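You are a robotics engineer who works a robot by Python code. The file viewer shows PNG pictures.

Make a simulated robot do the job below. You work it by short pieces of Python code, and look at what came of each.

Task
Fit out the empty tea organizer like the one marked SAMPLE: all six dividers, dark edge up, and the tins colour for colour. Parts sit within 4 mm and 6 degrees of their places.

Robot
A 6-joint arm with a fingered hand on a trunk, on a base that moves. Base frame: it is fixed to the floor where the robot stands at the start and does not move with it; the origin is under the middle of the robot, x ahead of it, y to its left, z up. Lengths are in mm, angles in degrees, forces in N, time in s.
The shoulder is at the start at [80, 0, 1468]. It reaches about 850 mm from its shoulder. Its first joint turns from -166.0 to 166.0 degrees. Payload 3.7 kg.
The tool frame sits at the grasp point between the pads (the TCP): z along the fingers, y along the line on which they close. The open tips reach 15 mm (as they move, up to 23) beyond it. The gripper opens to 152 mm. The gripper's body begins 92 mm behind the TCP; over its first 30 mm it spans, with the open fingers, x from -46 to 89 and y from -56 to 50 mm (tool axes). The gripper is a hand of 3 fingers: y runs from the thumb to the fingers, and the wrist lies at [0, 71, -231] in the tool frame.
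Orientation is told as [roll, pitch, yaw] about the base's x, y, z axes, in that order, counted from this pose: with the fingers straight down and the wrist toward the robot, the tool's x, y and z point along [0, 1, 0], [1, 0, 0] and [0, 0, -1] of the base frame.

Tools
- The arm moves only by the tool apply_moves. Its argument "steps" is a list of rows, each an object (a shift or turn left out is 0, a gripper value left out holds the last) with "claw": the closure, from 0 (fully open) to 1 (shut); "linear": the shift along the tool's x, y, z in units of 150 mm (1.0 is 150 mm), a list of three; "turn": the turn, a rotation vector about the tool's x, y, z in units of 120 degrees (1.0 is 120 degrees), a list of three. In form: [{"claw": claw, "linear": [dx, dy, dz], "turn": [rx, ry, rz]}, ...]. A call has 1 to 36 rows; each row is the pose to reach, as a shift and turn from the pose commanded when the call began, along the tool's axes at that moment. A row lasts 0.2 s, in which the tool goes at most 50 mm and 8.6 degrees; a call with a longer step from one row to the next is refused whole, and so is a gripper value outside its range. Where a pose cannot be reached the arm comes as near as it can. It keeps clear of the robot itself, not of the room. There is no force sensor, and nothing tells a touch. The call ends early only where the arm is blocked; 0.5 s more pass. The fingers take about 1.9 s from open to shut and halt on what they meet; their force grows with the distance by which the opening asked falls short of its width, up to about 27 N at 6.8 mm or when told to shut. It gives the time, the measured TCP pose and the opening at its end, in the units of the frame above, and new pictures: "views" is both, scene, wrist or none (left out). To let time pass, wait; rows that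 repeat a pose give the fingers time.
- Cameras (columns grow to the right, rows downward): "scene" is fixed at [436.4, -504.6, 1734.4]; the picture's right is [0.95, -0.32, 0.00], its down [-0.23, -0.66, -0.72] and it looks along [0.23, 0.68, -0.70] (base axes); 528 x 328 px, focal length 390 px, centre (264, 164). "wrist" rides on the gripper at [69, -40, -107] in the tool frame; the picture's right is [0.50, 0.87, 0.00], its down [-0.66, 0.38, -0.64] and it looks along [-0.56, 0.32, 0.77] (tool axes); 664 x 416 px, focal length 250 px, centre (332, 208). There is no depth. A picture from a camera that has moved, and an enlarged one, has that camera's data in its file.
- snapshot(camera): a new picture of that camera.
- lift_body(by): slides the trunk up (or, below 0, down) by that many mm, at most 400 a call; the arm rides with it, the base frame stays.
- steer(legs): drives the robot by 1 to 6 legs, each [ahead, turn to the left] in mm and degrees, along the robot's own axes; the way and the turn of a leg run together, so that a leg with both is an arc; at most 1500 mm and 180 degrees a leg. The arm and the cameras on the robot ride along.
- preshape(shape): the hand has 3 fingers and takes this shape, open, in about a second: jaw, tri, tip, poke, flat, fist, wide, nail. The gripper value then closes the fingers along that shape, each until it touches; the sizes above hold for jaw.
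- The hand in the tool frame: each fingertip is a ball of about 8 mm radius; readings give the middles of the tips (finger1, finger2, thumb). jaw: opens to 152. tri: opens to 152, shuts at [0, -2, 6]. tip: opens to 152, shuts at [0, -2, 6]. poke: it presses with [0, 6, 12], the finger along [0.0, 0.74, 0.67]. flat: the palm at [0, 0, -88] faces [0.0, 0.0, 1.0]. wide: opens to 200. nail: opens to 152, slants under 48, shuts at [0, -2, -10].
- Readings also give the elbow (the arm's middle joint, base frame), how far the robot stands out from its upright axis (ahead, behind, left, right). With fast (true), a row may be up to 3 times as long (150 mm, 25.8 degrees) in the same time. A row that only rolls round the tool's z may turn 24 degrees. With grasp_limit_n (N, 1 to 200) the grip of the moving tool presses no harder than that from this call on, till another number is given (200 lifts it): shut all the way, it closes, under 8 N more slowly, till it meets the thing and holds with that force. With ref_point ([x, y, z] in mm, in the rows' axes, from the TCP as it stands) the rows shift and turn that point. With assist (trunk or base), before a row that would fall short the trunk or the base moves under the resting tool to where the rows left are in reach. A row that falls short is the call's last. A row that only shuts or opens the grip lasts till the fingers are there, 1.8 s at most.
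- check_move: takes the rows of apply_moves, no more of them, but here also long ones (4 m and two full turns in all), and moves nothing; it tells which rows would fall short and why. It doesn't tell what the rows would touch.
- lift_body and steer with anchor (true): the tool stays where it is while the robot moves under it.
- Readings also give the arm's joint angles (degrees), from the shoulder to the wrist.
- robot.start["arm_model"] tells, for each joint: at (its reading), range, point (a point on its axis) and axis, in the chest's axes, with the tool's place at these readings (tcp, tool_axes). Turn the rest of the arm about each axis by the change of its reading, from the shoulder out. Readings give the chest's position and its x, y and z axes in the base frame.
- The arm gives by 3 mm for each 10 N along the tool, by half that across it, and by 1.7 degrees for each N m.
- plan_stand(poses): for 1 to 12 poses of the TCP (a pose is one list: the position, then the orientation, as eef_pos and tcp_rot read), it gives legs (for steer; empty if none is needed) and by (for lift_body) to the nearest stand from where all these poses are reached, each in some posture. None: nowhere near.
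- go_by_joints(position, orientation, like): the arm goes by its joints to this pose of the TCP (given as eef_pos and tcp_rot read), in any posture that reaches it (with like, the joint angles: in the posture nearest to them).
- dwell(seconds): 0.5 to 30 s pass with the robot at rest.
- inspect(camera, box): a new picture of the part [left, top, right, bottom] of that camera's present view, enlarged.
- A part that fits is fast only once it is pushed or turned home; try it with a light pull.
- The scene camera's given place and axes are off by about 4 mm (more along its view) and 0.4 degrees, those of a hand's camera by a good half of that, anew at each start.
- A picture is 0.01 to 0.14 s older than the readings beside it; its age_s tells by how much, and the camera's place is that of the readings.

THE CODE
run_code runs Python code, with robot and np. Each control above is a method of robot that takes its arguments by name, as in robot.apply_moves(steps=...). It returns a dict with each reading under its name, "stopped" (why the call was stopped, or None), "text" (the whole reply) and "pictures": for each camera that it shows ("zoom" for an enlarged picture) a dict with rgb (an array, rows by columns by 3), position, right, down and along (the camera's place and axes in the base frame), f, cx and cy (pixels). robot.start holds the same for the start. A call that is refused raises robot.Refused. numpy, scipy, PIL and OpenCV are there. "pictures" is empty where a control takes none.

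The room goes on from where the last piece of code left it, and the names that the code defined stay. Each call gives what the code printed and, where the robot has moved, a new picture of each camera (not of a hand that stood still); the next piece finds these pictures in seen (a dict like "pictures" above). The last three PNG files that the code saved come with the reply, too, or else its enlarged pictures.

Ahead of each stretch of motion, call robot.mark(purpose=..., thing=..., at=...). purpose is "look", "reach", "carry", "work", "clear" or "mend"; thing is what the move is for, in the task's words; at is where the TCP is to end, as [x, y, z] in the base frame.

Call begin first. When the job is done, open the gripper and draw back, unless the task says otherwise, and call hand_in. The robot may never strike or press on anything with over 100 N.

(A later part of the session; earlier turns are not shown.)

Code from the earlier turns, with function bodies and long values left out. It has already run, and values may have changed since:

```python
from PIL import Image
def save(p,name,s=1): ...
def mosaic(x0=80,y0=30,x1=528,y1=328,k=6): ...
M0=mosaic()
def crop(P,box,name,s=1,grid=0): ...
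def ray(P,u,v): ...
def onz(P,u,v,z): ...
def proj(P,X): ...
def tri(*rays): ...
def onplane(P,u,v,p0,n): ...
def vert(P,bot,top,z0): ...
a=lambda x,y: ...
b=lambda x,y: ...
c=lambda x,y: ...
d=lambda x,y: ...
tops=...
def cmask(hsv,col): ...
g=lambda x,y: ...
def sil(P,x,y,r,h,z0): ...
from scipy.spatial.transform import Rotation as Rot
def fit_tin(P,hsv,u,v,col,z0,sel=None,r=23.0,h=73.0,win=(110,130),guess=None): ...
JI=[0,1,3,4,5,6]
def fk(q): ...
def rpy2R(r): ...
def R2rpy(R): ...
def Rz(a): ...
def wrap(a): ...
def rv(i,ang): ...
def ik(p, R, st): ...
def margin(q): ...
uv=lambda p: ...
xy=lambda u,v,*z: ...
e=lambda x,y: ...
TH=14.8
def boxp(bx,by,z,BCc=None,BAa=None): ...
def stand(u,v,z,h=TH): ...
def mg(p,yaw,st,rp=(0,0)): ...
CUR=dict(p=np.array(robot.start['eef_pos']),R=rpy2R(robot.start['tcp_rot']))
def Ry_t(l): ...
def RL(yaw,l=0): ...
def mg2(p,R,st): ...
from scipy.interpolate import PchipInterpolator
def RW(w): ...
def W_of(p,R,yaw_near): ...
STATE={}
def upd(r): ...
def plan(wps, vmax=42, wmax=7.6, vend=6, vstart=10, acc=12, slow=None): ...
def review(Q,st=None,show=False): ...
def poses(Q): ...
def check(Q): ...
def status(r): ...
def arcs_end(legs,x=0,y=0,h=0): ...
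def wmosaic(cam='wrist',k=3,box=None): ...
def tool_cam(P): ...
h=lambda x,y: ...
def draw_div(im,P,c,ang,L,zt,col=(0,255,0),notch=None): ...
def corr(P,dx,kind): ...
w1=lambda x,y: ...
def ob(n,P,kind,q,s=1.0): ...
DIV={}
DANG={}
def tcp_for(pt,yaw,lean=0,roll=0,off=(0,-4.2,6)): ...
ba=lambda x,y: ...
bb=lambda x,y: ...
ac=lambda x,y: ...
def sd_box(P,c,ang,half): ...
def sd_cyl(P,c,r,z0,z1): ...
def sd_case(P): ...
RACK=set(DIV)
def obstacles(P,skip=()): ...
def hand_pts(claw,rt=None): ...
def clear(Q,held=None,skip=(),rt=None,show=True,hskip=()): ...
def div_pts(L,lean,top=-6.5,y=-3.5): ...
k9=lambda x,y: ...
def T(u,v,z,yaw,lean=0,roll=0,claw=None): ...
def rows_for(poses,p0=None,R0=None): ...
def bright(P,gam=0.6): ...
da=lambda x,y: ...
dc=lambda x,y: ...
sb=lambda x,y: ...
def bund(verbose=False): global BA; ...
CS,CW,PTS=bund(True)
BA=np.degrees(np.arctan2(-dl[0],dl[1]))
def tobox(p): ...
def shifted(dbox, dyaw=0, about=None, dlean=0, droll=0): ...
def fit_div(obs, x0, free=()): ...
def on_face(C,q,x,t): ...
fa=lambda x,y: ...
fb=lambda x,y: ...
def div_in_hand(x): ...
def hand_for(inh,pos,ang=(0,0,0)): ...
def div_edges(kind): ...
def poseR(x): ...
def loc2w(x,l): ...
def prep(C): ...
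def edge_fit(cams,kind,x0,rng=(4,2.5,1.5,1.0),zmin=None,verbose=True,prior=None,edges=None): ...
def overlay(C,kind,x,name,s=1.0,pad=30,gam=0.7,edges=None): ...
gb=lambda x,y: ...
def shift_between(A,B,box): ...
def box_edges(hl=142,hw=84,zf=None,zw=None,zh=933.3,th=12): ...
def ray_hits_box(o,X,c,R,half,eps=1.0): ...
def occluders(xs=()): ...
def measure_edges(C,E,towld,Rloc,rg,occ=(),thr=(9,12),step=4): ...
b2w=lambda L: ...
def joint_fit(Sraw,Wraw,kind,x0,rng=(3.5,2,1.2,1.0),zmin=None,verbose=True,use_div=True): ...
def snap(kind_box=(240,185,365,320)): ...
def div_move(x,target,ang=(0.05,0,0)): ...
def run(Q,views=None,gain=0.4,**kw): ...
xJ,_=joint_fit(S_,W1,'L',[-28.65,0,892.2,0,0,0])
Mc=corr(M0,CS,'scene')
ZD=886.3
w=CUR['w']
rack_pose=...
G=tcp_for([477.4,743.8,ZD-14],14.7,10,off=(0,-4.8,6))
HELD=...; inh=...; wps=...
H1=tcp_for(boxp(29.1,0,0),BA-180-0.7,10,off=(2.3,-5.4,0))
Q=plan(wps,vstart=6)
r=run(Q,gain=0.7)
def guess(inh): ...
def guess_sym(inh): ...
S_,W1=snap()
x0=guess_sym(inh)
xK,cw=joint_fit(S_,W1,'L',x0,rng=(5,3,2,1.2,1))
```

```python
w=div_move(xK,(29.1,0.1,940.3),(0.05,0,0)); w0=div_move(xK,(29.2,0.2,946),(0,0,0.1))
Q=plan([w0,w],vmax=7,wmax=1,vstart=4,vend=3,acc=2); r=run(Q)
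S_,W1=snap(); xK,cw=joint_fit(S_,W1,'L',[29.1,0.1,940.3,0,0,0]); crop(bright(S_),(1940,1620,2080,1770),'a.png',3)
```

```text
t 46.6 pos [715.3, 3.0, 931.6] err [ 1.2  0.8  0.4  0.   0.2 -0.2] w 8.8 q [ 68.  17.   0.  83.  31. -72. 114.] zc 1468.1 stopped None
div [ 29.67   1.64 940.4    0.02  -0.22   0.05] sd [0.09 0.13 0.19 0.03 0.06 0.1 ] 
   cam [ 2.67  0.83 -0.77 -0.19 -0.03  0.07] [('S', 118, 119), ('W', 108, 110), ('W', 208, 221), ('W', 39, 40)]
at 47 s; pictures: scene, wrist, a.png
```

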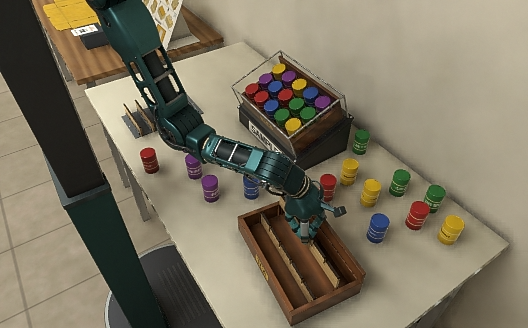

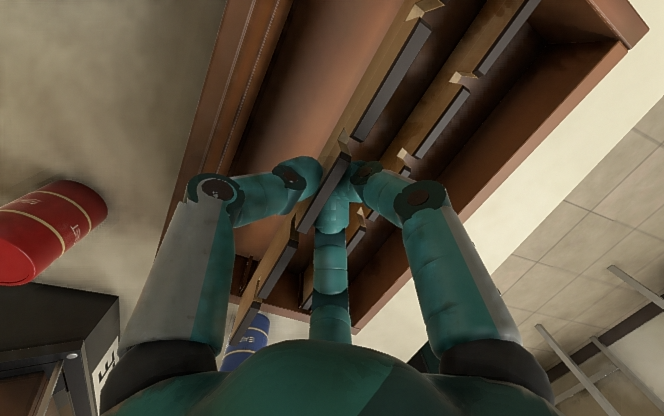

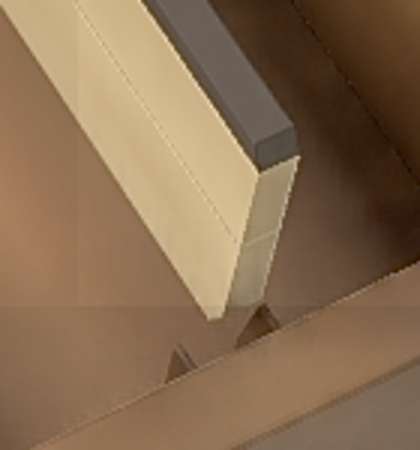

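```python
w=div_move(xK,(29.1,0.1,938.8),(0.05,0,0))
Q=plan([w],vmax=4,wmax=1,vstart=2,vend=2,acc=2); r=run(Q)
S_,W1=snap(); xK,cw=joint_fit(S_,W1,'L',[29.1,0.1,938.8,0,0,0]); crop(bright(S_),(1940,1620,2080,1770),'a.png',3)
```

```text
t 47.1 pos [715.1, 2.7, 929.2] err [ 0.9  1.8 -0.5 -0.  -0.1  0. ] w 8.8 q [ 68.  17.   0.  82.  32. -72. 113.] zc 1468.1 stopped None
div [ 29.2    0.65 937.63   0.01   0.2   -0.14] sd [0.09 0.13 0.19 0.03 0.06 0.1 ] 
   cam [ 1.96  1.61 -1.13 -0.17  0.11  0.17] [('S', 119, 120), ('W', 107, 110), ('W', 213, 226), ('W', 38, 40)]
at 47 s; pictures: scene, wrist, a.png
```

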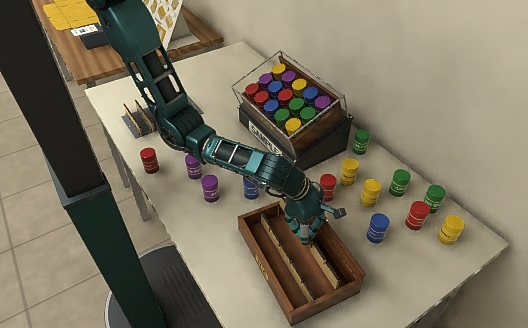

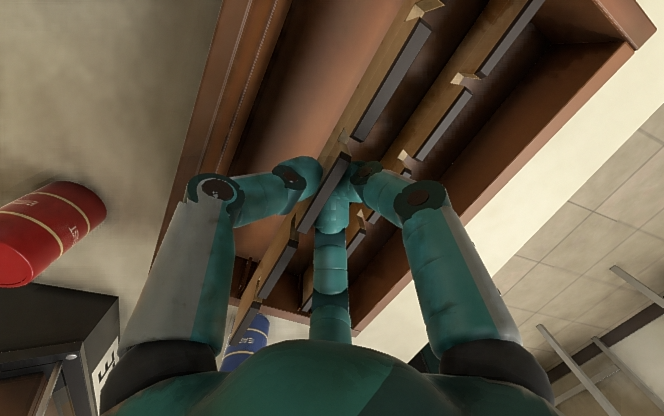

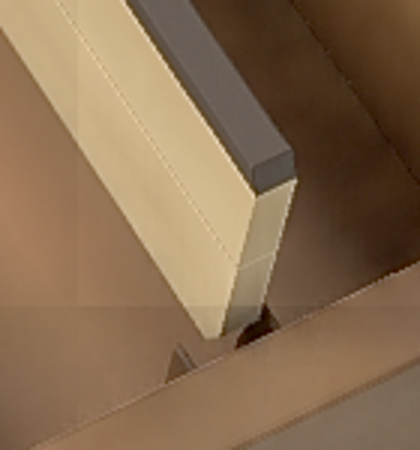

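```python
w0=div_move(xK,(29.1,-0.1,935),(0.05,0,0)); w=div_move(xK,(29.2,-0.4,919),(0.05,0,0))
Q=plan([w0,w],vmax=7,wmax=1,vstart=3,vend=4,acc=2); r=run(Q)
S_,W1=snap(); xK,cw=joint_fit(S_,W1,'L',[29.1,0.1,919,0,0,0]); crop(bright(S_),(1940,1620,2080,1770),'a.png',3)
ok=abs(xK[4])<0.6 and abs(xK[2]-919)<1.5
if ok:
    w=div_move(xK,(29.2,-0.4,891.3),(0.05,0,0))
    Q=plan([w],vmax=8,wmax=1,vstart=4,vend=3,acc=2); r=run(Q)
    S_,W1=snap(); xK,cw=joint_fit(S_,W1,'L',[29.1,0.1,892.5,0,0,0]); crop(bright(S_,.75),(1500,1150,2200,1900),'a.png',1)
```

```text
t 48.3 pos [715.6, 1.0, 911.9] err [ 0.9  0.4  1.   0.1  0.2 -0.1] w 9.0 q [ 68.  17.   0.  78.  32. -68. 111.] zc 1468.1 stopped None
div [ 29.28  -0.66 919.87   0.08  -0.37   0.06] sd [0.08 0.13 0.19 0.03 0.06 0.11] 
   cam [ 1.99 -0.   -0.23 -0.15  0.03  0.23] [('S', 119, 121), ('W', 107, 109), ('W', 206, 224), ('W', 43, 43)]
t 49.5 pos [714.7, 0.8, 884.2] err [-0.2 -0.2  1.5 -0.2  0.   0.2] w 9.0 q [ 68.  18.   0.  70.  34. -63. 107.] zc 1468.9 stopped None
div [ 28.96  -0.34 892.63   0.1   -0.07  -0.15] sd [0.07 0.14 0.15 0.03 0.07 0.1 ] 
   cam [ 2.79  0.3  -1.22  0.04 -0.    0.15] [('S', 97, 106), ('W', 145, 145), ('W', 178, 188), ('W', 35, 35)]
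at 50 s; pictures: scene, wrist, a.png
```

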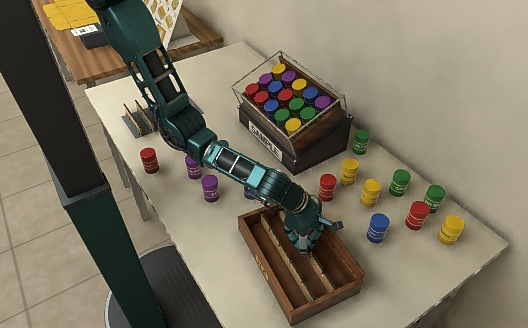

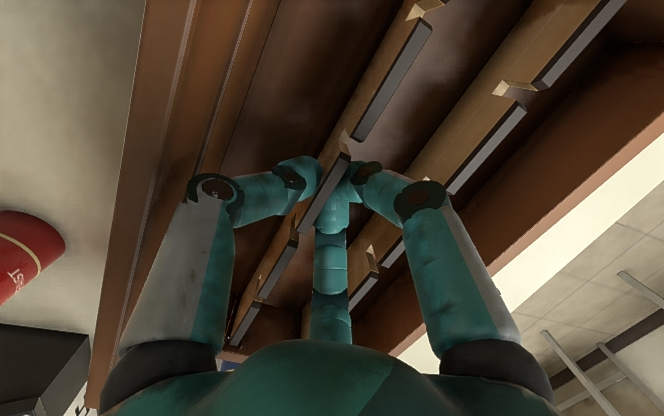

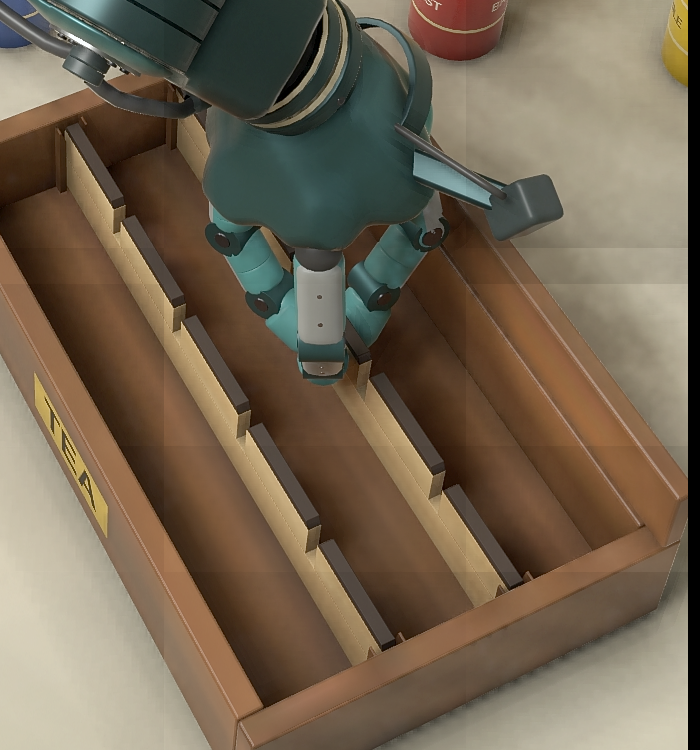

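```python
PLACEDX=[('L',np.array([-28.5,0.65,892.65,0.05,0,0])),('L',np.array([29.0,-0.34,892.65,0.08,0,0]))]; PLACED=[((-28.5,0),[3,141,22]),((29,0),[3,141,22])]
st=CUR['st']; print(st)
for zc in (1468,1440,1420):
    s_=(st[0],st[1],st[2],zc)
    print(zc,[[round(mg2([*DIV[k],z],RL(194.7),s_)) for z in(878,925,950)] for k in('s1','s2','s3','s4')],[[round(mg2(boxp(0,y-5,z),RL(96.8),s_)) for z in (884,950)] for y in(-87,-29,29,87)])
def fkw(q,st,yaw_near):
    p,R,_=fk(q); C=Rz(st[2]); return W_of(C@p+np.array([st[0],st[1],st[3]]),C@R,yaw_near)
def joint_wps(wa,wb,mids=(),n=8,st=None):
    st=CUR['st'] if st is None else st
    qs=[ik(wa[:3],RW(wa),st)]+[np.array(m,float) for m in mids]+[ik(wb[:3],RW(wb),st)]
    F=PchipInterpolator(np.linspace(0,1,len(qs)),np.array(qs)); out=[];y=wa[3]
    for t in np.linspace(0,1,n+1): w=fkw(F(t),st,y); y=w[3]; out.append(w)
    return out,qs
w=CUR['w']; wa=np.r_[w[0],w[1],w[2]+55,w[3]+3,w[4],w[5]]
G=tcp_for([*DIV['s4'],ZD-11],194.65,0,off=(0,-4.8,6)); wb=np.r_[G[:2],G[2]+50,194.65,0,0]
ws,qs=joint_wps(wa,wb,mids=[[0,-9,0,118,0,-97,0]],n=12); print(qs)
for w_ in ws: print(uv(w_[:3]),w_[3:])
crop(M0,(0,0,10,10),'a.png')
```

```text
(326.2, 332.2, 14.1, 1468.9)
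1468 [[21, 13, 9], [26, 18, 14], [30, 22, 18], [40, 32, 27]] [[15, 28], [37, 29], [39, 32], [44, 36]]
1440 [[16, 9, 5], [21, 13, 9], [25, 18, 14], [35, 27, 23]] [[27, 26], [33, 27], [36, 30], [41, 31]]
1420 [[13, 6, 2], [18, 10, 6], [22, 15, 11], [31, 23, 19]] [[30, 24], [31, 25], [34, 28], [38, 27]]
[array([ 68.51,  17.75,   0.  ,  82.23,  33.2 , -75.04, 111.01]), array([  0.,  -9.,   0., 118.,   0., -97.,   0.]), array([ -69.48,   15.27,    0.  ,   85.19,  -37.02,  -84.93, -112.89])]
[ 691.4  -181.7   938.36] [-170.36    9.3     0.41]
[ 729.57 -122.1   935.72] [-139.89   19.16   -9.99]
[766.11 -62.92 943.8 ] [-107.21   23.64  -22.75]
[800.88   0.87 956.53] [-74.33  22.59 -35.13]
[830.48  71.98 968.94] [-43.13  17.19 -44.59]
[850.66 150.06 977.61] [-13.93   9.18 -50.18]
[858.38 232.22 980.68] [ 14.1   -0.   -51.99]
[850.33 313.87 976.62] [ 42.21  -9.14 -49.68]
[826.48 388.66 965.52] [ 71.64 -16.48 -42.88]
[792.55 452.31 950.32] [102.88 -20.16 -32.31]
[755.58 504.72 935.56] [134.9  -18.71 -19.96]
[721.31 550.5  927.03] [165.81 -11.75  -8.55]
[691.17 597.87 931.34] [194.64  -0.01  -0.  ]
at 50 s; pictures: a.png
```

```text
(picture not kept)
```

```python
def shoulder(st=None):
    st=CUR['st'] if st is None else st; return np.array(st[:2])+80*np.array([np.cos(np.radians(st[2])),np.sin(np.radians(st[2]))])
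def polar_wp(az,r,z,psi,tilt,st=None):
    # az in table frame; tilt: fingers tipped outward
    a_=np.radians(az+TH); d_=np.array([np.cos(a_),np.sin(a_)]); p=np.r_[shoulder(st)+r*d_,z]
    R=Rot.from_rotvec(np.radians(tilt)*np.array([d_[1],-d_[0],0])).as_matrix()@RL(az+TH+psi)
    return list(W_of(p,R,az+TH+psi))
w=CUR['w']; print(uv(w[:3]),uv(shoulder()))
wps=[[w[0]-1,w[1],w[2]+34,w[3],w[4],w[5]],polar_wp(-58,440,946,-112,12),polar_wp(-46,385,956,-80,24),polar_wp(-30,330,958,-45,34),polar_wp(-10,300,957,-8,38),polar_wp(10,295,957,25,36),polar_wp(28,310,956,58,26),polar_wp(43,345,954,90,13),polar_wp(54,390,946,116,3),list(wb)]
CUR['claw']=0.84
Q=plan(wps,vstart=10,wmax=8.2); review(Q,show=False); clear(Q)
print(np.array([np.r_[ik(w_[:3],RW(w_),CUR['st'])[JI]] for w_ in Q[::4]]).round(0))
print('step',max(np.degrees(Rot.from_matrix(RW(a_).T@RW(b_)).magnitude()) for a_,b_ in zip(Q[:-1],Q[1:])))
crop(M0,(0,0,10,10),'a.png')
```

```text
[ 691.35 -181.65  883.32] [480.21 236.89]
rows 52 min margin 1.9 at 35 min j2 -13.5
clear: [('hand-hiback', -0.4, 0), ('hand-div1', 2.7, 0), ('hand-case', 13.9, 21), ('hand-back', 14.4, 0), ('hand-div0', 21.5, 0), ('hand-B1', 31.1, 29), ('hand-s4', 32.6, 51)]
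[[  68.   17.   74.   33.  -66.  109.]
 [  66.   11.   92.   43.  -86.   96.]
 [  60.    4.  103.   43.  -96.   74.]
 [  52.   -0.  109.   38. -106.   57.]
 [  42.   -7.  116.   30. -109.   37.]
 [  29.  -11.  120.   19. -110.   19.]
 [  11.  -13.  123.    5. -111.    4.]
 [ -10.  -13.  123.  -10. -113.   -9.]
 [ -25.  -12.  122.  -21. -112.  -27.]
 [ -39.   -8.  118.  -33. -113.  -44.]
 [ -50.   -4.  113.  -40. -109.  -64.]
 [ -58.    2.  107.  -43. -102.  -86.]
 [ -64.    9.   98.  -39.  -91. -108.]]
step 8.342799981135329
at 50 s; pictures: a.png
```

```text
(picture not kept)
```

```python
CUR['claw']=0.86
wps[3]=polar_wp(-30,318,958,-45,34); wps[4]=polar_wp(-10,294,956,-8,38); wps[0]=[w[0]-1,w[1],w[2]+34,w[3],w[4],w[5],0.86]; wps[1]=wps[1]+[0.85]; wps[-1]=list(wb)+[0.835]
Q=plan(wps,vstart=10,wmax=8.2); review(Q); clear(Q)
if check(Q):
    robot.mark(purpose='clear',thing='second long divider',at=(CUR['p']+[0,0,50]).tolist())
    r=robot.apply_moves(steps=[dict(claw=0.86)]); print(r['gripper_width'],r['fingertips'],r['clock'])
    robot.mark(purpose='reach',thing='short divider',at=G.tolist())
    r=run(Q,gain=0.7)
    W2=wmosaic(); crop(bright(W2,.8),(300,0,1700,1248),'a.png',0.9,100)
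    S2=wmosaic('scene',6,(240,185,365,320))
    for kk,xx in PLACEDX: edge_fit([corr(S2,CS,'scene')],'L',xx,zmin=885,prior=[0.02,0.02,1,.02,1,3])
```

```text
rows 52 min margin 2.0 at 35 min j2 -14.5
clear: [('hand-hiback', -0.2, 0), ('hand-div1', 1.2, 0), ('hand-back', 14.9, 0), ('hand-case', 15.2, 33), ('hand-div0', 21.8, 0), ('hand-B1', 30.5, 28), ('hand-s4', 32.6, 51)]
check: would fall short: row 27, 28, 29, 30, 31, 32, 33, 34, 35, 36 (row 27: joint 5 at its end (1 is at the shoulder); short by 26.0 mm and 320.0 degrees; another posture of the arm reaches the last pose; with assist the robot looks for a place from which the rows are in reach)
at 50 s; pictures: scene, wrist
```

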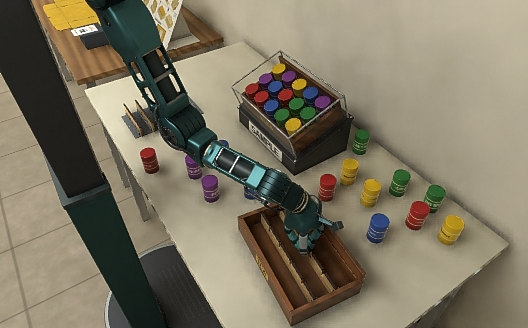

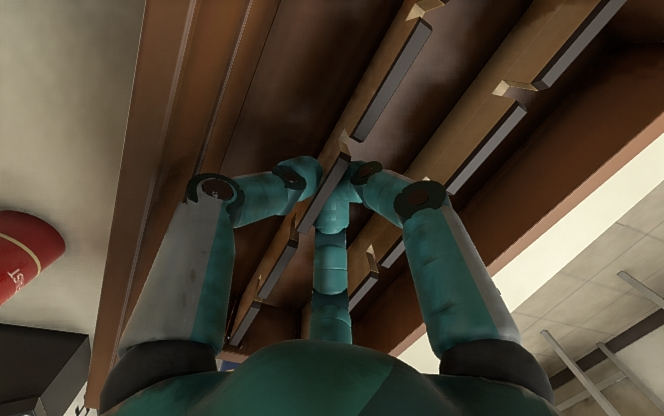

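```python
Qa,Qb=Q[:26],Q[26:]
if check(Qa):
    robot.mark(purpose='clear',thing='second long divider',at=(CUR['p']+[0,0,50]).tolist())
    r=robot.apply_moves(steps=[dict(claw=0.86)]); print(r['gripper_width'],r['fingertips'],r['clock'])
    robot.mark(purpose='reach',thing='short divider',at=G.tolist())
    r=run(Qa,gain=0.5)
    if check(Qb): r=run(Qb,gain=0.7)
    W2=wmosaic(); crop(bright(W2,.8),(300,0,1700,1248),'a.png',0.9,100)
    S2=wmosaic('scene',6,(240,185,365,320))
    for kk,xx in PLACEDX: edge_fit([corr(S2,CS,'scene')],'L',xx,zmin=885,prior=[0.02,0.02,1,.02,1,3])
```

```text
check: every row is in reach
22.3 [[16.8, 10.3, 6.7], [-15.7, 8.9, 5.8], [-0.3, -19.3, 5.5]] 51.0
t 56.7 pos [694.2, 397.6, 954.2] err [ 1.2  1.3 -1.9 -0.  -0.1 -0.3] w 22.3 q [   6.  -14.    0.  123.    1. -111.    1.] zc 1468.2 stopped None
check: every row is in reach
t 62.4 pos [512.4, 753.3, 931.2] err [-3.1 -1.3 -0.1  0.3  0.1 -0.1] w 23.8 q [ -70.   15.    0.   85.  -37.  -85. -113.] zc 1468.2 stopped None
edge fit [-28.15   0.76 892.6    0.04  -0.16  -0.01] inliers [(129, 133)] sd [0.12 0.21 0.33 0.06 0.14 0.11]
edge fit [ 29.08  -0.32 892.61   0.01  -0.16  -0.01] inliers [(127, 127)] sd [0.14 0.21 0.32 0.07 0.14 0.1 ]
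at 62 s; pictures: scene, wrist, a.png
```

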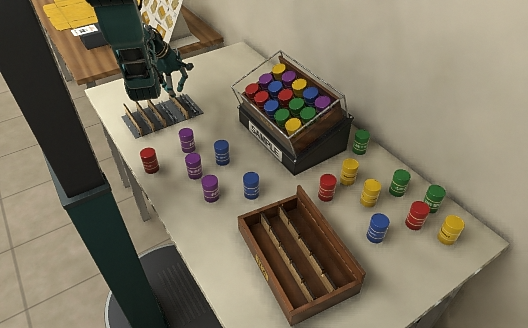

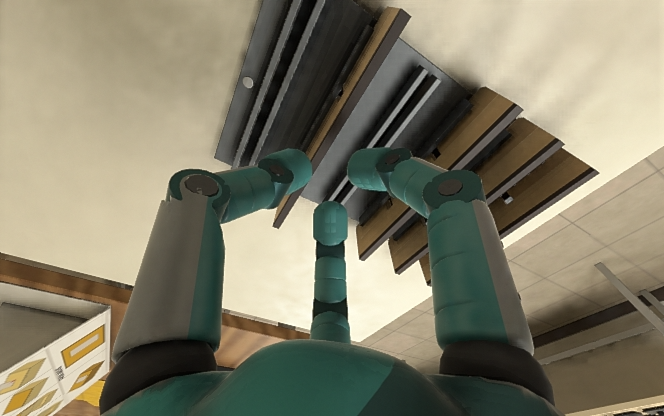

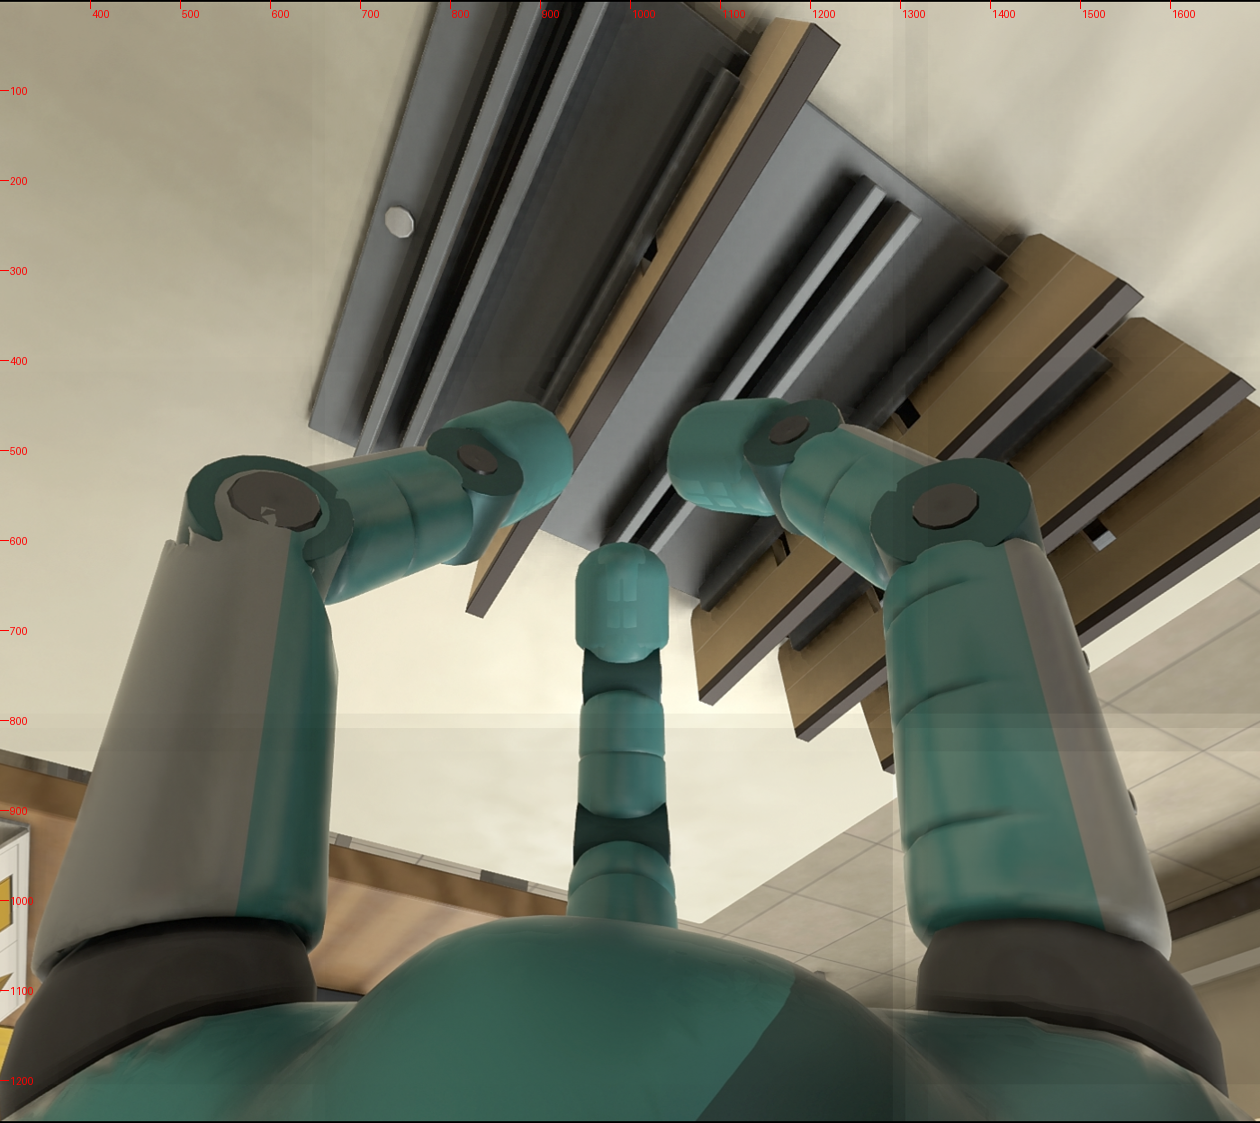

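```python
_de=div_edges
HS=82.8
def div_edges(kind):
    if kind=='L': return _de('L')
    E=[]
    for t in(-3,3):
        E.append(((t,-HS+2,-4),(t,HS-2,-4),(t,0,0),(0,0,-1)))
        E.append(((t,-HS+3,0),(t,HS-3,0),(-t,0,0),None))
        for s0,s1 in((-HS+6,-38),(-20,20),(38,HS-6)): E.append(((t,s0,-44),(t,s1,-44),(t,0,0),(0,0,1)))
        for s in(-32.6,-25.4,25.4,32.6): E.append(((t,s,-24),(t,s,-38),(t,0,0),None))
        for sg in(-1,1): E.append(((t,sg*HS,-6),(t,sg*HS,-37),(t,0,0),None))
    for sg in(-1,1):
        E.append(((-2.2,sg*HS,-4),(2.2,sg*HS,-4),(0,sg,0),(0,0,-1)))
        E.append(((-2.2,sg*HS,0),(2.2,sg*HS,0),(0,-sg,0),None))
    return E
Wc=corr(W2,CW,'wrist')
for k,qq in dict(s4=[(811,22),(841,44),(465,611),(482,618)],s3=[(1127,282),(1144,297),(698,700),(713,705)]).items():
    p=np.array([onz(Wc,*k9(*q),ZD) for q in qq]); print(k,p.mean(0),DIV[k],np.linalg.norm(p[:2].mean(0)-p[2:].mean(0)))
for k in('s4','s3','s2','s1'):
    xr=edge_fit([Wc],'S',rack_pose(k),zmin=856,prior=[0.02,0.02,2,.02,2,2]); print(k,boxp(*xr[:3]),DIV[k])
    if k=='s3': overlay(Wc,'S',xr,'a.png',1.5)
    if k=='s4': x4=xr
```

```text
s4 [518.18 756.28 886.3 ] [520.14 755.81] 166.47191378717505
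s3 [432.9  733.66 886.3 ] [435.15 733.17] 166.27875457600763
edge fit [-83.05 772.27 886.35   7.98   0.06  -0.01] inliers [(81, 84)] sd [0.06 0.14 0.2  0.07 0.22 0.15]
s4 [517.93 755.69 886.35] [520.14 755.81]
edge fit [-170.42  759.88  886.33    7.51    0.77   -0.02] inliers [(78, 78)] sd [0.15 0.19 0.18 0.2  0.26 0.16]
s3 [432.63 733.09 886.33] [435.15 733.17]
edge fit [-214.07  753.73  886.32    7.32    0.78   -0.02] inliers [(64, 66)] sd [0.18 0.19 0.16 0.26 0.25 0.16]
s2 [390.02 721.84 886.32] [392.5  722.11]
edge fit [-257.62  747.64  886.32    7.27    0.67   -0.01] inliers [(57, 58)] sd [0.24 0.19 0.16 0.33 0.26 0.15]
s1 [347.48 710.67 886.32] [349.74 711.  ]
at 62 s; pictures: a.png
```

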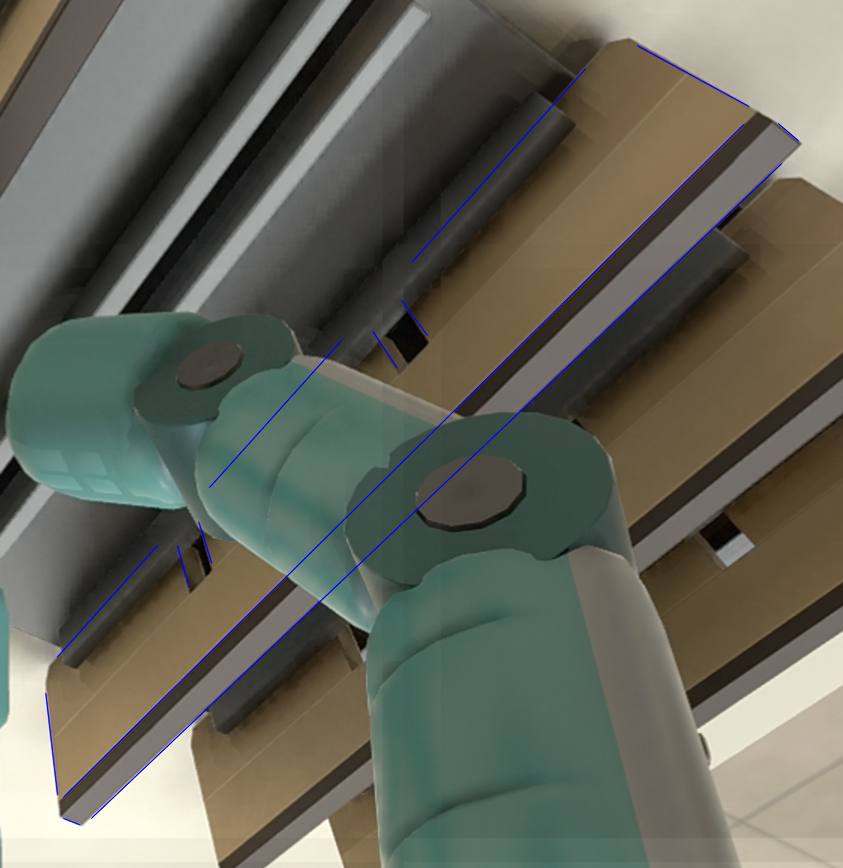

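```python
HS=83.0
for k in('s1','s2','s3','s4'): DIV[k]=DIV[k]+[-1.7,-0.1]
def dummy(): Image.new('RGB',(8,8)).save('a.png')
def grip_short(k,c):
    G=tcp_for([*c,ZD-9.5],194.65,0,off=(0,-4.6,6))
    Q=plan([[G[0],G[1],G[2]+24,194.65,0,0],[*G,194.65,0,0]],vmax=18,acc=5,vstart=8,vend=5); review(Q); clear(Q)
    r=run(Q)
    assert np.linalg.norm(STATE['err'][:3])<3.8
    r=robot.apply_moves(steps=[dict(claw=1.0)]); CUR['claw']=1.0; print(r['gripper_width'],r['fingertips'],r['clock'])
    W2=wmosaic(); x0=np.r_[tobox(np.r_[c,ZD]),DANG[k]-BA,0,0]
    xr=edge_fit([corr(W2,CW,'wrist')],'S',x0,zmin=856,prior=[0.02,0.02,.3,.02,1,1]); inh=div_in_hand(xr); print(inh[0])
    overlay(corr(W2,CW,'wrist'),'S',xr,'a.png',0.6); RACK.discard(k)
    return inh
def carry_short_plan(inh,yb):
    global HELD
    HELD=div_pts(166,0,top=-3.5,y=-5); p0=CUR['p']; u0,v0=uv(p0)[:2]; yw=BA+90-0.9
    H=tcp_for(boxp(-6,yb+0.2,950),yw,0,off=(inh[0][0],-5.3,-3.5)); uh,vh=uv(H)[:2]
    wps=[[p0[0],p0[1],p0[2]+35,CUR['w'][3],0,0],T(u0+0.2*(660-u0),v0-35,945,178,0,0),T(0.25*u0+0.75*690,440,966,166,0,-3),T(712,320,972,150,0,-8),T(716,200,972,130,0,-8),T(690,60,973,106,0,-3),
         T(uh-8,vh+45,972,yw-TH+3,0,0),[H[0],H[1],H[2]+8,yw,0,0],[*H,yw,0,0]]
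    if vh+45>30: wps.pop(5)
    Q=plan(wps,vstart=8,vend=5); m=review(Q); s=clear(Q,HELD); print('case',min(sd_case(w[:3]+HELD@RW(w).T).min() for w in Q).round(1))
    return Q,H,check(Q) and m>0
inh=grip_short('s4',DIV['s4'])
Q,H,ok=carry_short_plan(inh,87)
```

```text
rows 5 min margin 31.1 at 0 min j2 15.2
clear: [('hand-s4', 3.4, 4), ('hand-table', 29.8, 4), ('hand-s3', 53.0, 4), ('hand-s2', 94.7, 4), ('hand-case', 103.9, 4), ('hand-s1', 136.8, 4), ('hand-P1', 148.3, 4)]
t 63.8 pos [514.8, 754.3, 883.3] err [ 0.8 -0.2  0.5  0.2  0.   0. ] w 23.8 q [ -70.   16.    0.   74.  -38.  -77. -106.] zc 1468.2 stopped None
8.0 [[9.5, 5.0, 7.1], [-10.4, 6.4, 7.4], [0.1, -14.7, 6.6]] 64.9
edge fit [-82.6  771.38 886.64   8.48   0.05  -0.06] inliers [(85, 85)] sd [0.12 0.2  0.4  0.1  0.29 0.33]
[ 0.66 -4.14 -3.64]
rows 22 min margin 17.2 at 7 min j2 -12.7
clear: [('held-table', 8.4, 0), ('held-hiback', 8.8, 21), ('held-front', 9.5, 21), ('held-back', 11.4, 21), ('held-div0', 14.5, 21), ('held-div1', 14.5, 21), ('held-B1', 19.1, 8)]
case 46.2
check: every row is in reach
at 65 s; pictures: scene, wrist, a.png
```

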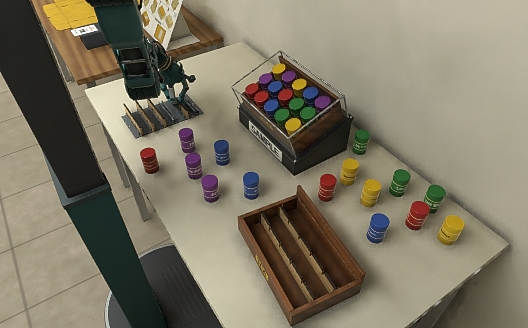

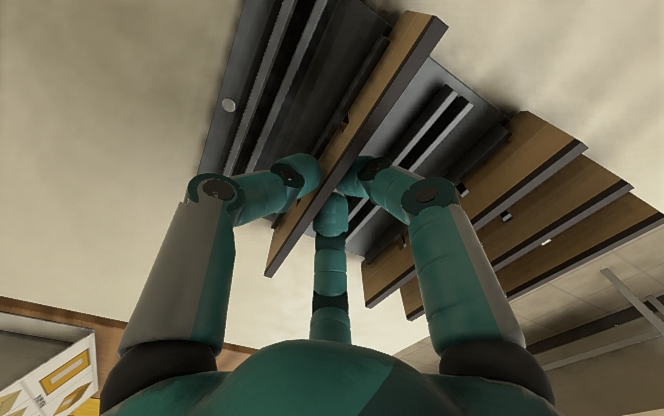

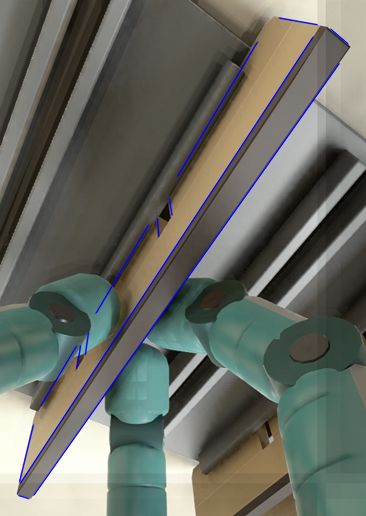

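```python
def guess_s(inh):
    x=guess(inh)
    if x[3]<0: 
        R=poseR(x)@Rz(180); x[3:]=Rot.from_matrix(R).as_euler('ZXY',degrees=True)
    return x
robot.mark(purpose='carry',thing='short divider',at=[H[0],H[1],892])
r=run(Q,gain=0.7)
S_,W1=snap(); x0=guess_s(inh); print(x0); xK,cw=joint_fit(S_,W1,'S',x0,rng=(5,3,2,1.2,1))
overlay(corr(S_,CS,'scene'),'S',xK,'a.png',2.2); overlay(corr(W1,cw,'wrist'),'S',xK,'b.png',0.9,pad=150)
```

```text
t 69.8 pos [672.6, 88.1, 947.0] err [-2.7 -1.7  0.5 -0.2 -0.  -0.1] w 7.1 q [  50.    5.    0.  103.  -29.  -80. -134.] zc 1468.2 stopped None
[ -7.99  87.38 950.49  89.48  -0.05  -0.01]
div [ -8.32  85.57 952.04  88.73   0.5   -0.87] sd [0.13 0.18 0.24 0.08 0.15 0.11] 
   cam [ 2.4  -0.77 -0.83 -0.08 -0.18  0.25] [('S', 93, 96), ('W', 97, 98), ('W', 179, 184), ('W', 24, 32), ('W', 27, 27)]
at 70 s; pictures: scene, wrist, a.png, b.png
```

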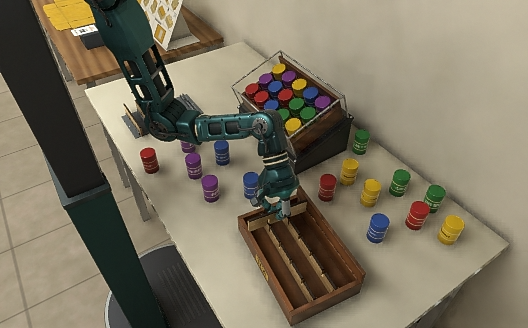

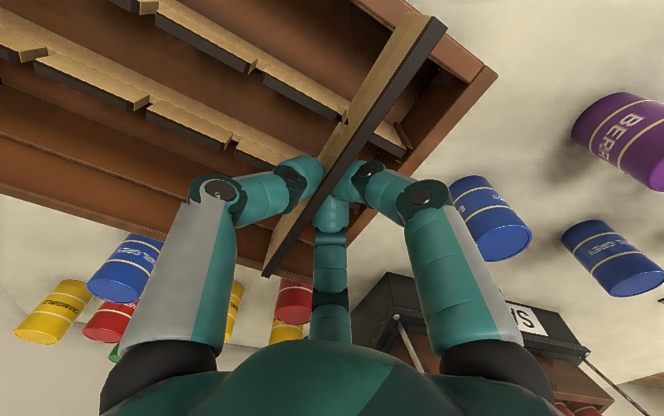

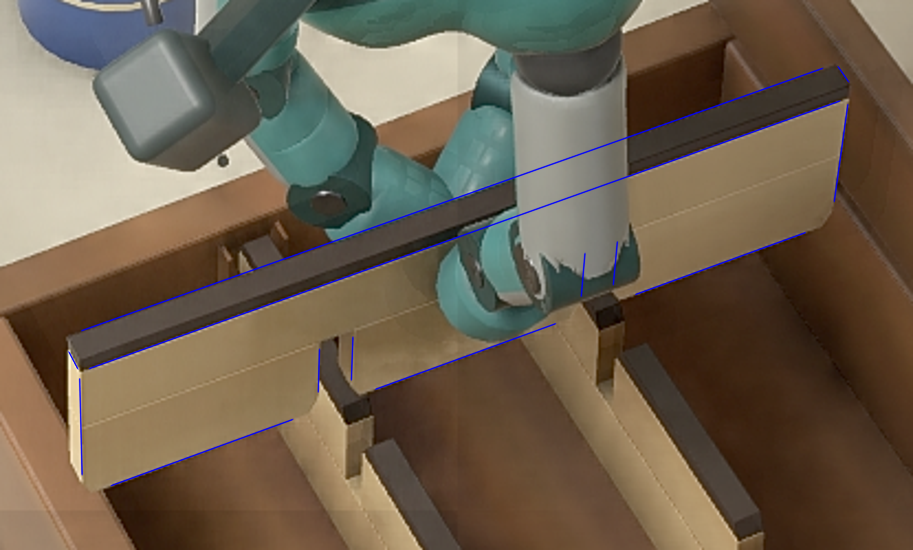

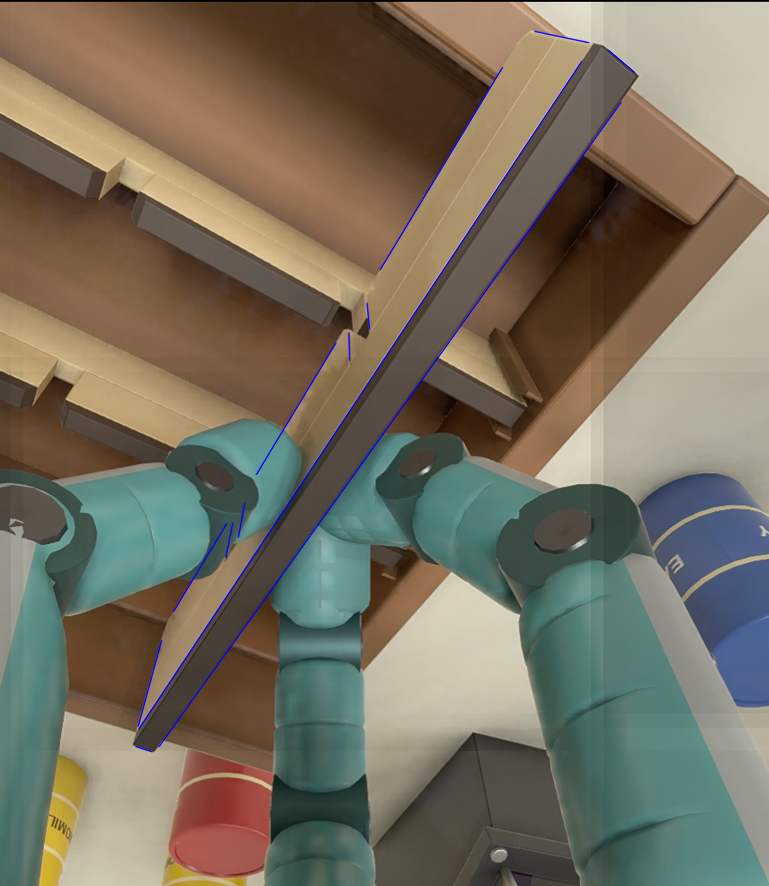

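```python
def align_short(xK,yb,z=940.5,yaw=89.3):
    w=div_move(xK,(0.1,yb,z),(yaw,0,0))
    wps=[w]
    if xK[2]-z>6: wps=[div_move(xK,(-0.6,yb,z+4),(yaw,0,0)),w]
    Q=plan(wps,vmax=7,wmax=1.5,vstart=4,vend=3,acc=2); r=run(Q)
    S_,W1=snap(); x,cw=joint_fit(S_,W1,'S',[0.1,yb,z,yaw,0,0]); overlay(corr(S_,CS,'scene'),'S',x,'a.png',1.6)
    return x
xK=align_short(xK,87.2)
```

```text
t 70.9 pos [681.7, 91.9, 934.5] err [ 0.1  0.7 -0.7 -0.1 -0.1 -0. ] w 7.1 q [  49.    5.    0.  100.  -30.  -77. -131.] zc 1468.2 stopped None
div [  1.09  87.99 939.46  89.18  -0.29  -0.03] sd [0.13 0.18 0.25 0.09 0.16 0.12] 
   cam [ 2.36 -0.05 -1.21 -0.07 -0.1   0.26] [('S', 89, 90), ('W', 96, 97), ('W', 183, 190), ('W', 21, 29), ('W', 24, 24)]
at 71 s; pictures: scene, wrist, a.png
```

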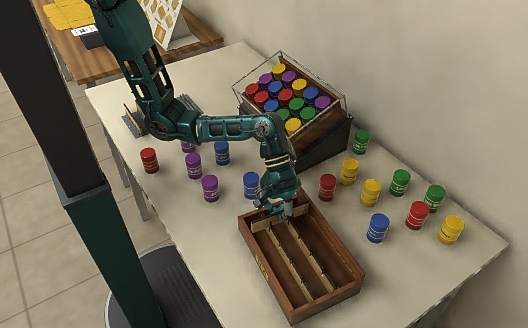

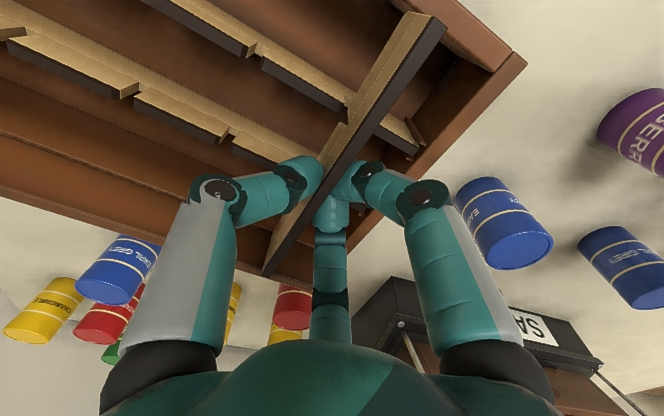

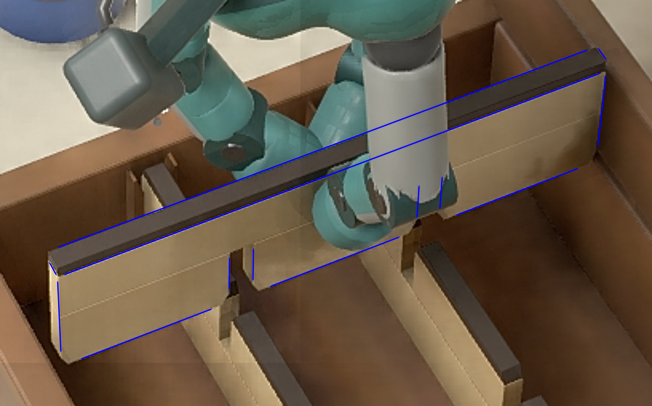

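```python
def half_short(xK,yb,yaw=89.3):
    Q=plan([div_move(xK,(0.1,yb,xK[2]-2),(yaw,0,0)),div_move(xK,(0.1,yb,919),(yaw,0,0))],vmax=7,wmax=1.5,vstart=2,vend=4,acc=2); r=run(Q)
    S_,W1=snap(); x,cw=joint_fit(S_,W1,'S',[0.1,yb,919,yaw,0,0]); overlay(corr(S_,CS,'scene'),'S',x,'a.png',1.6)
    return x
xK=half_short(xK,87.2)
```

```text
t 72.1 pos [681.2, 91.3, 911.5] err [ 0.5  0.8 -3.  -0.3  0.  -0.4] w 7.1 q [  49.    5.    0.   96.  -31.  -73. -129.] zc 1468.2 stopped None
div [ -0.28  87.42 918.19  89.12   0.13  -0.18] sd [0.15 0.18 0.25 0.1  0.17 0.12] 
   cam [ 2.27  0.17 -0.48 -0.12 -0.1   0.38] [('S', 75, 77), ('W', 90, 90), ('W', 172, 175), ('W', 28, 33), ('W', 21, 23)]
at 72 s; pictures: scene, wrist, a.png
```

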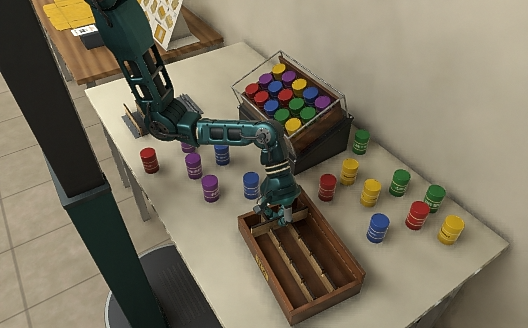

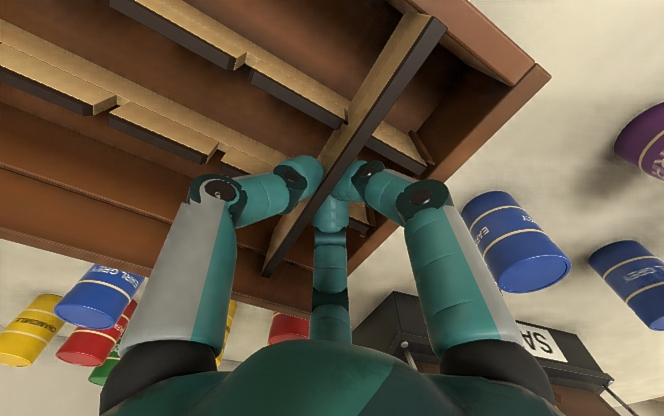

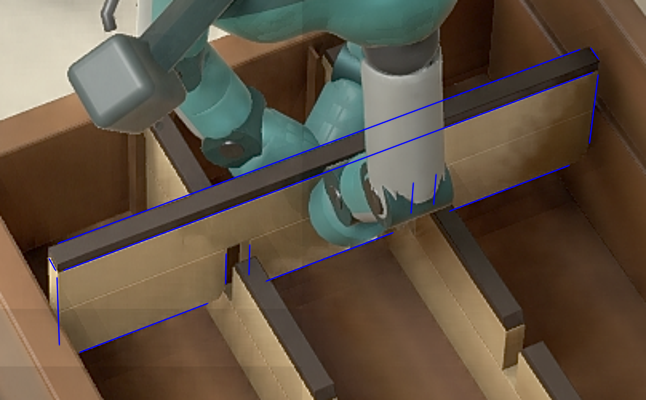

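```python
def down_short(xK,yb,yaw=89.3,z=895.5):
    Q=plan([div_move(xK,(0.2,yb,xK[2]-3),(yaw,0,0)),div_move(xK,(0.2,yb,z),(yaw,0,0))],vmax=7,wmax=1.5,vstart=3,vend=3,acc=2); r=run(Q); print(r['fingertips'])
    S_,W1=snap(); x,cw=joint_fit(S_,W1,'S',[0.1,yb,z,yaw,0,0]); overlay(corr(S_,CS,'scene'),'S',x,'a.png',1.6); crop(bright(W1),(600,200,1400,900),'b.png',1)
    return x
xK=down_short(xK,87.2)
```

```text
t 73.4 pos [681.2, 90.5, 891.8] err [-0.2 -0.2  1.2  0.2 -0.1  0.4] w 7.1 q [  49.    4.    0.   91.  -32.  -68. -127.] zc 1468.3 stopped None
[[4.9, 2.7, 3.9], [-4.7, 3.3, 4.4], [0.2, -13.6, 5.7]]
div [ -0.47  85.98 898.    89.75  -0.11   0.2 ] sd [0.17 0.21 0.31 0.1  0.19 0.15] 
   cam [ 1.51 -0.63 -0.65 -0.29 -0.03  0.29] [('S', 66, 67), ('W', 86, 90), ('W', 152, 154), ('W', 0, 22), ('W', 17, 29)]
at 73 s; pictures: scene, wrist, a.png, b.png
```

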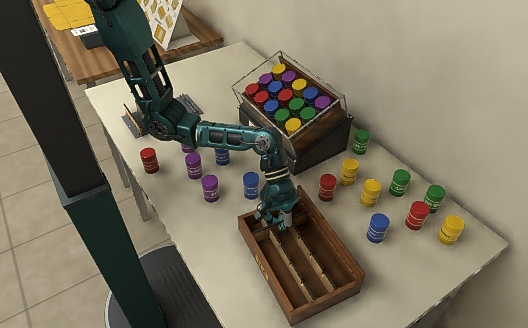

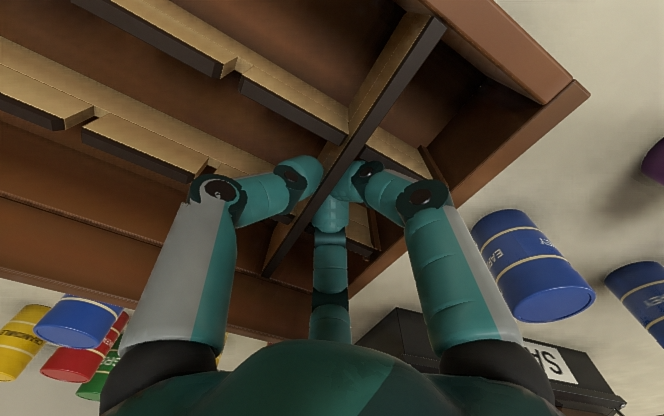

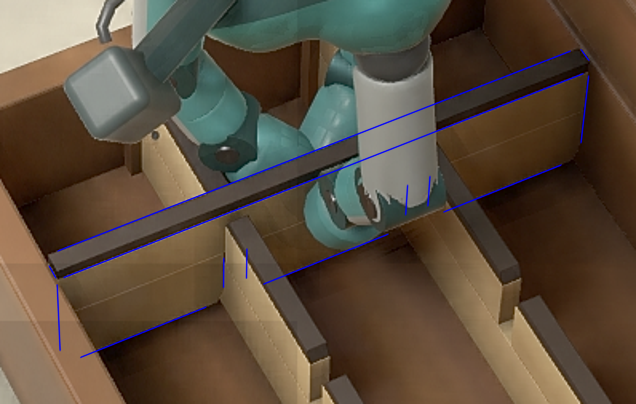

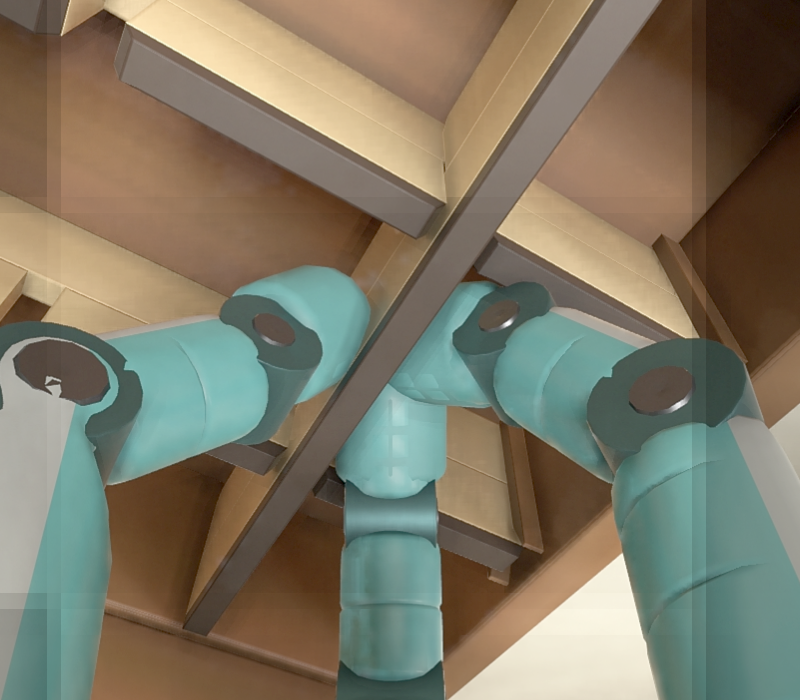

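```python
_,cw=joint_fit(S_,W1,'S',xK,verbose=False)
TOPE=[e_ for e_ in div_edges('L') if e_[0][2]>-10 and e_[1][2]>-10]
def fit_long(S_,W1=None,cw=None):
    out=[]
    for kk,xx in PLACEDX[:2]:
        out.append(edge_fit([corr(S_,CS,'scene')]+([corr(W1,cw,'wrist')] if W1 is not None else []),'L',xx,rng=(2,1.5,1,1),prior=[0.02,0.02,.02 if W1 is not None else 1,.02,.02 if W1 is not None else 1,3],edges=TOPE))
    return out
fit_long(S_,W1,cw); fit_long(S_); dummy()
```

```text
edge fit [-28.15   0.81 892.51  -0.01  -0.17  -0.02] inliers [(116, 121), (64, 64)] sd [0.07 0.09 0.17 0.06 0.14 0.11]
edge fit [ 29.02  -0.47 892.76   0.08   0.05  -0.01] inliers [(102, 103), (47, 47)] sd [0.08 0.11 0.14 0.08 0.14 0.1 ]
edge fit [-28.15   0.77 892.6    0.04  -0.15  -0.01] inliers [(116, 123)] sd [0.13 0.21 0.33 0.06 0.14 0.1 ]
edge fit [ 29.06  -0.28 892.61   0.03  -0.12  -0.01] inliers [(102, 102)] sd [0.14 0.21 0.32 0.09 0.18 0.1 ]
at 73 s; pictures: a.png
```

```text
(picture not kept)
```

```python
PLACEDX[0]=('L',np.array([-28.15,0.78,892.6,0.03,-0.1,0])); PLACEDX[1]=('L',np.array([29.05,-0.33,892.65,0.05,0,0]))
xK,cw=joint_fit(S_,W1,'S',[0,87.2,896,89.3,0,0]); xK,cw=joint_fit(S_,W1,'S',[0,87.2,896,89.3,0,0],rng=(1.2,1,1))
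edge_fit([corr(S_,CS,'scene')],'S',[0,87.2,896,89.3,0,0],rng=(1.5,1,1))
overlay(corr(W1,cw,'wrist'),'S',xK,'a.png',1.2); crop(bright(S_),(1440,1270,1860,1520),'b.png',3)
```

```text
div [ -3.5   80.31 908.17  88.66   0.4    9.25] sd [ 0.39  0.27  0.94  0.15  0.29 17.61] 
   cam [ 2.21 -0.61 -0.89 -0.05 -0.14  0.26] [('S', 37, 41), ('W', 22, 25), ('W', 186, 191), ('W', 32, 33), ('W', 27, 27)]
div [ -1.16  84.23 901.52  87.49  -1.29  -4.13] sd [0.23 0.36 0.52 0.33 0.46 2.32] 
   cam [ 2.18 -0.51 -0.91 -0.03 -0.13  0.26] [('S', 36, 40), ('W', 10, 14), ('W', 185, 191), ('W', 30, 31), ('W', 27, 27)]
edge fit [ -3.99  78.78 909.68  88.89   0.71  -6.36] inliers [(41, 45)] sd [ 3.71  7.19 10.86  1.53  2.21  3.49]
at 73 s; pictures: a.png, b.png
```

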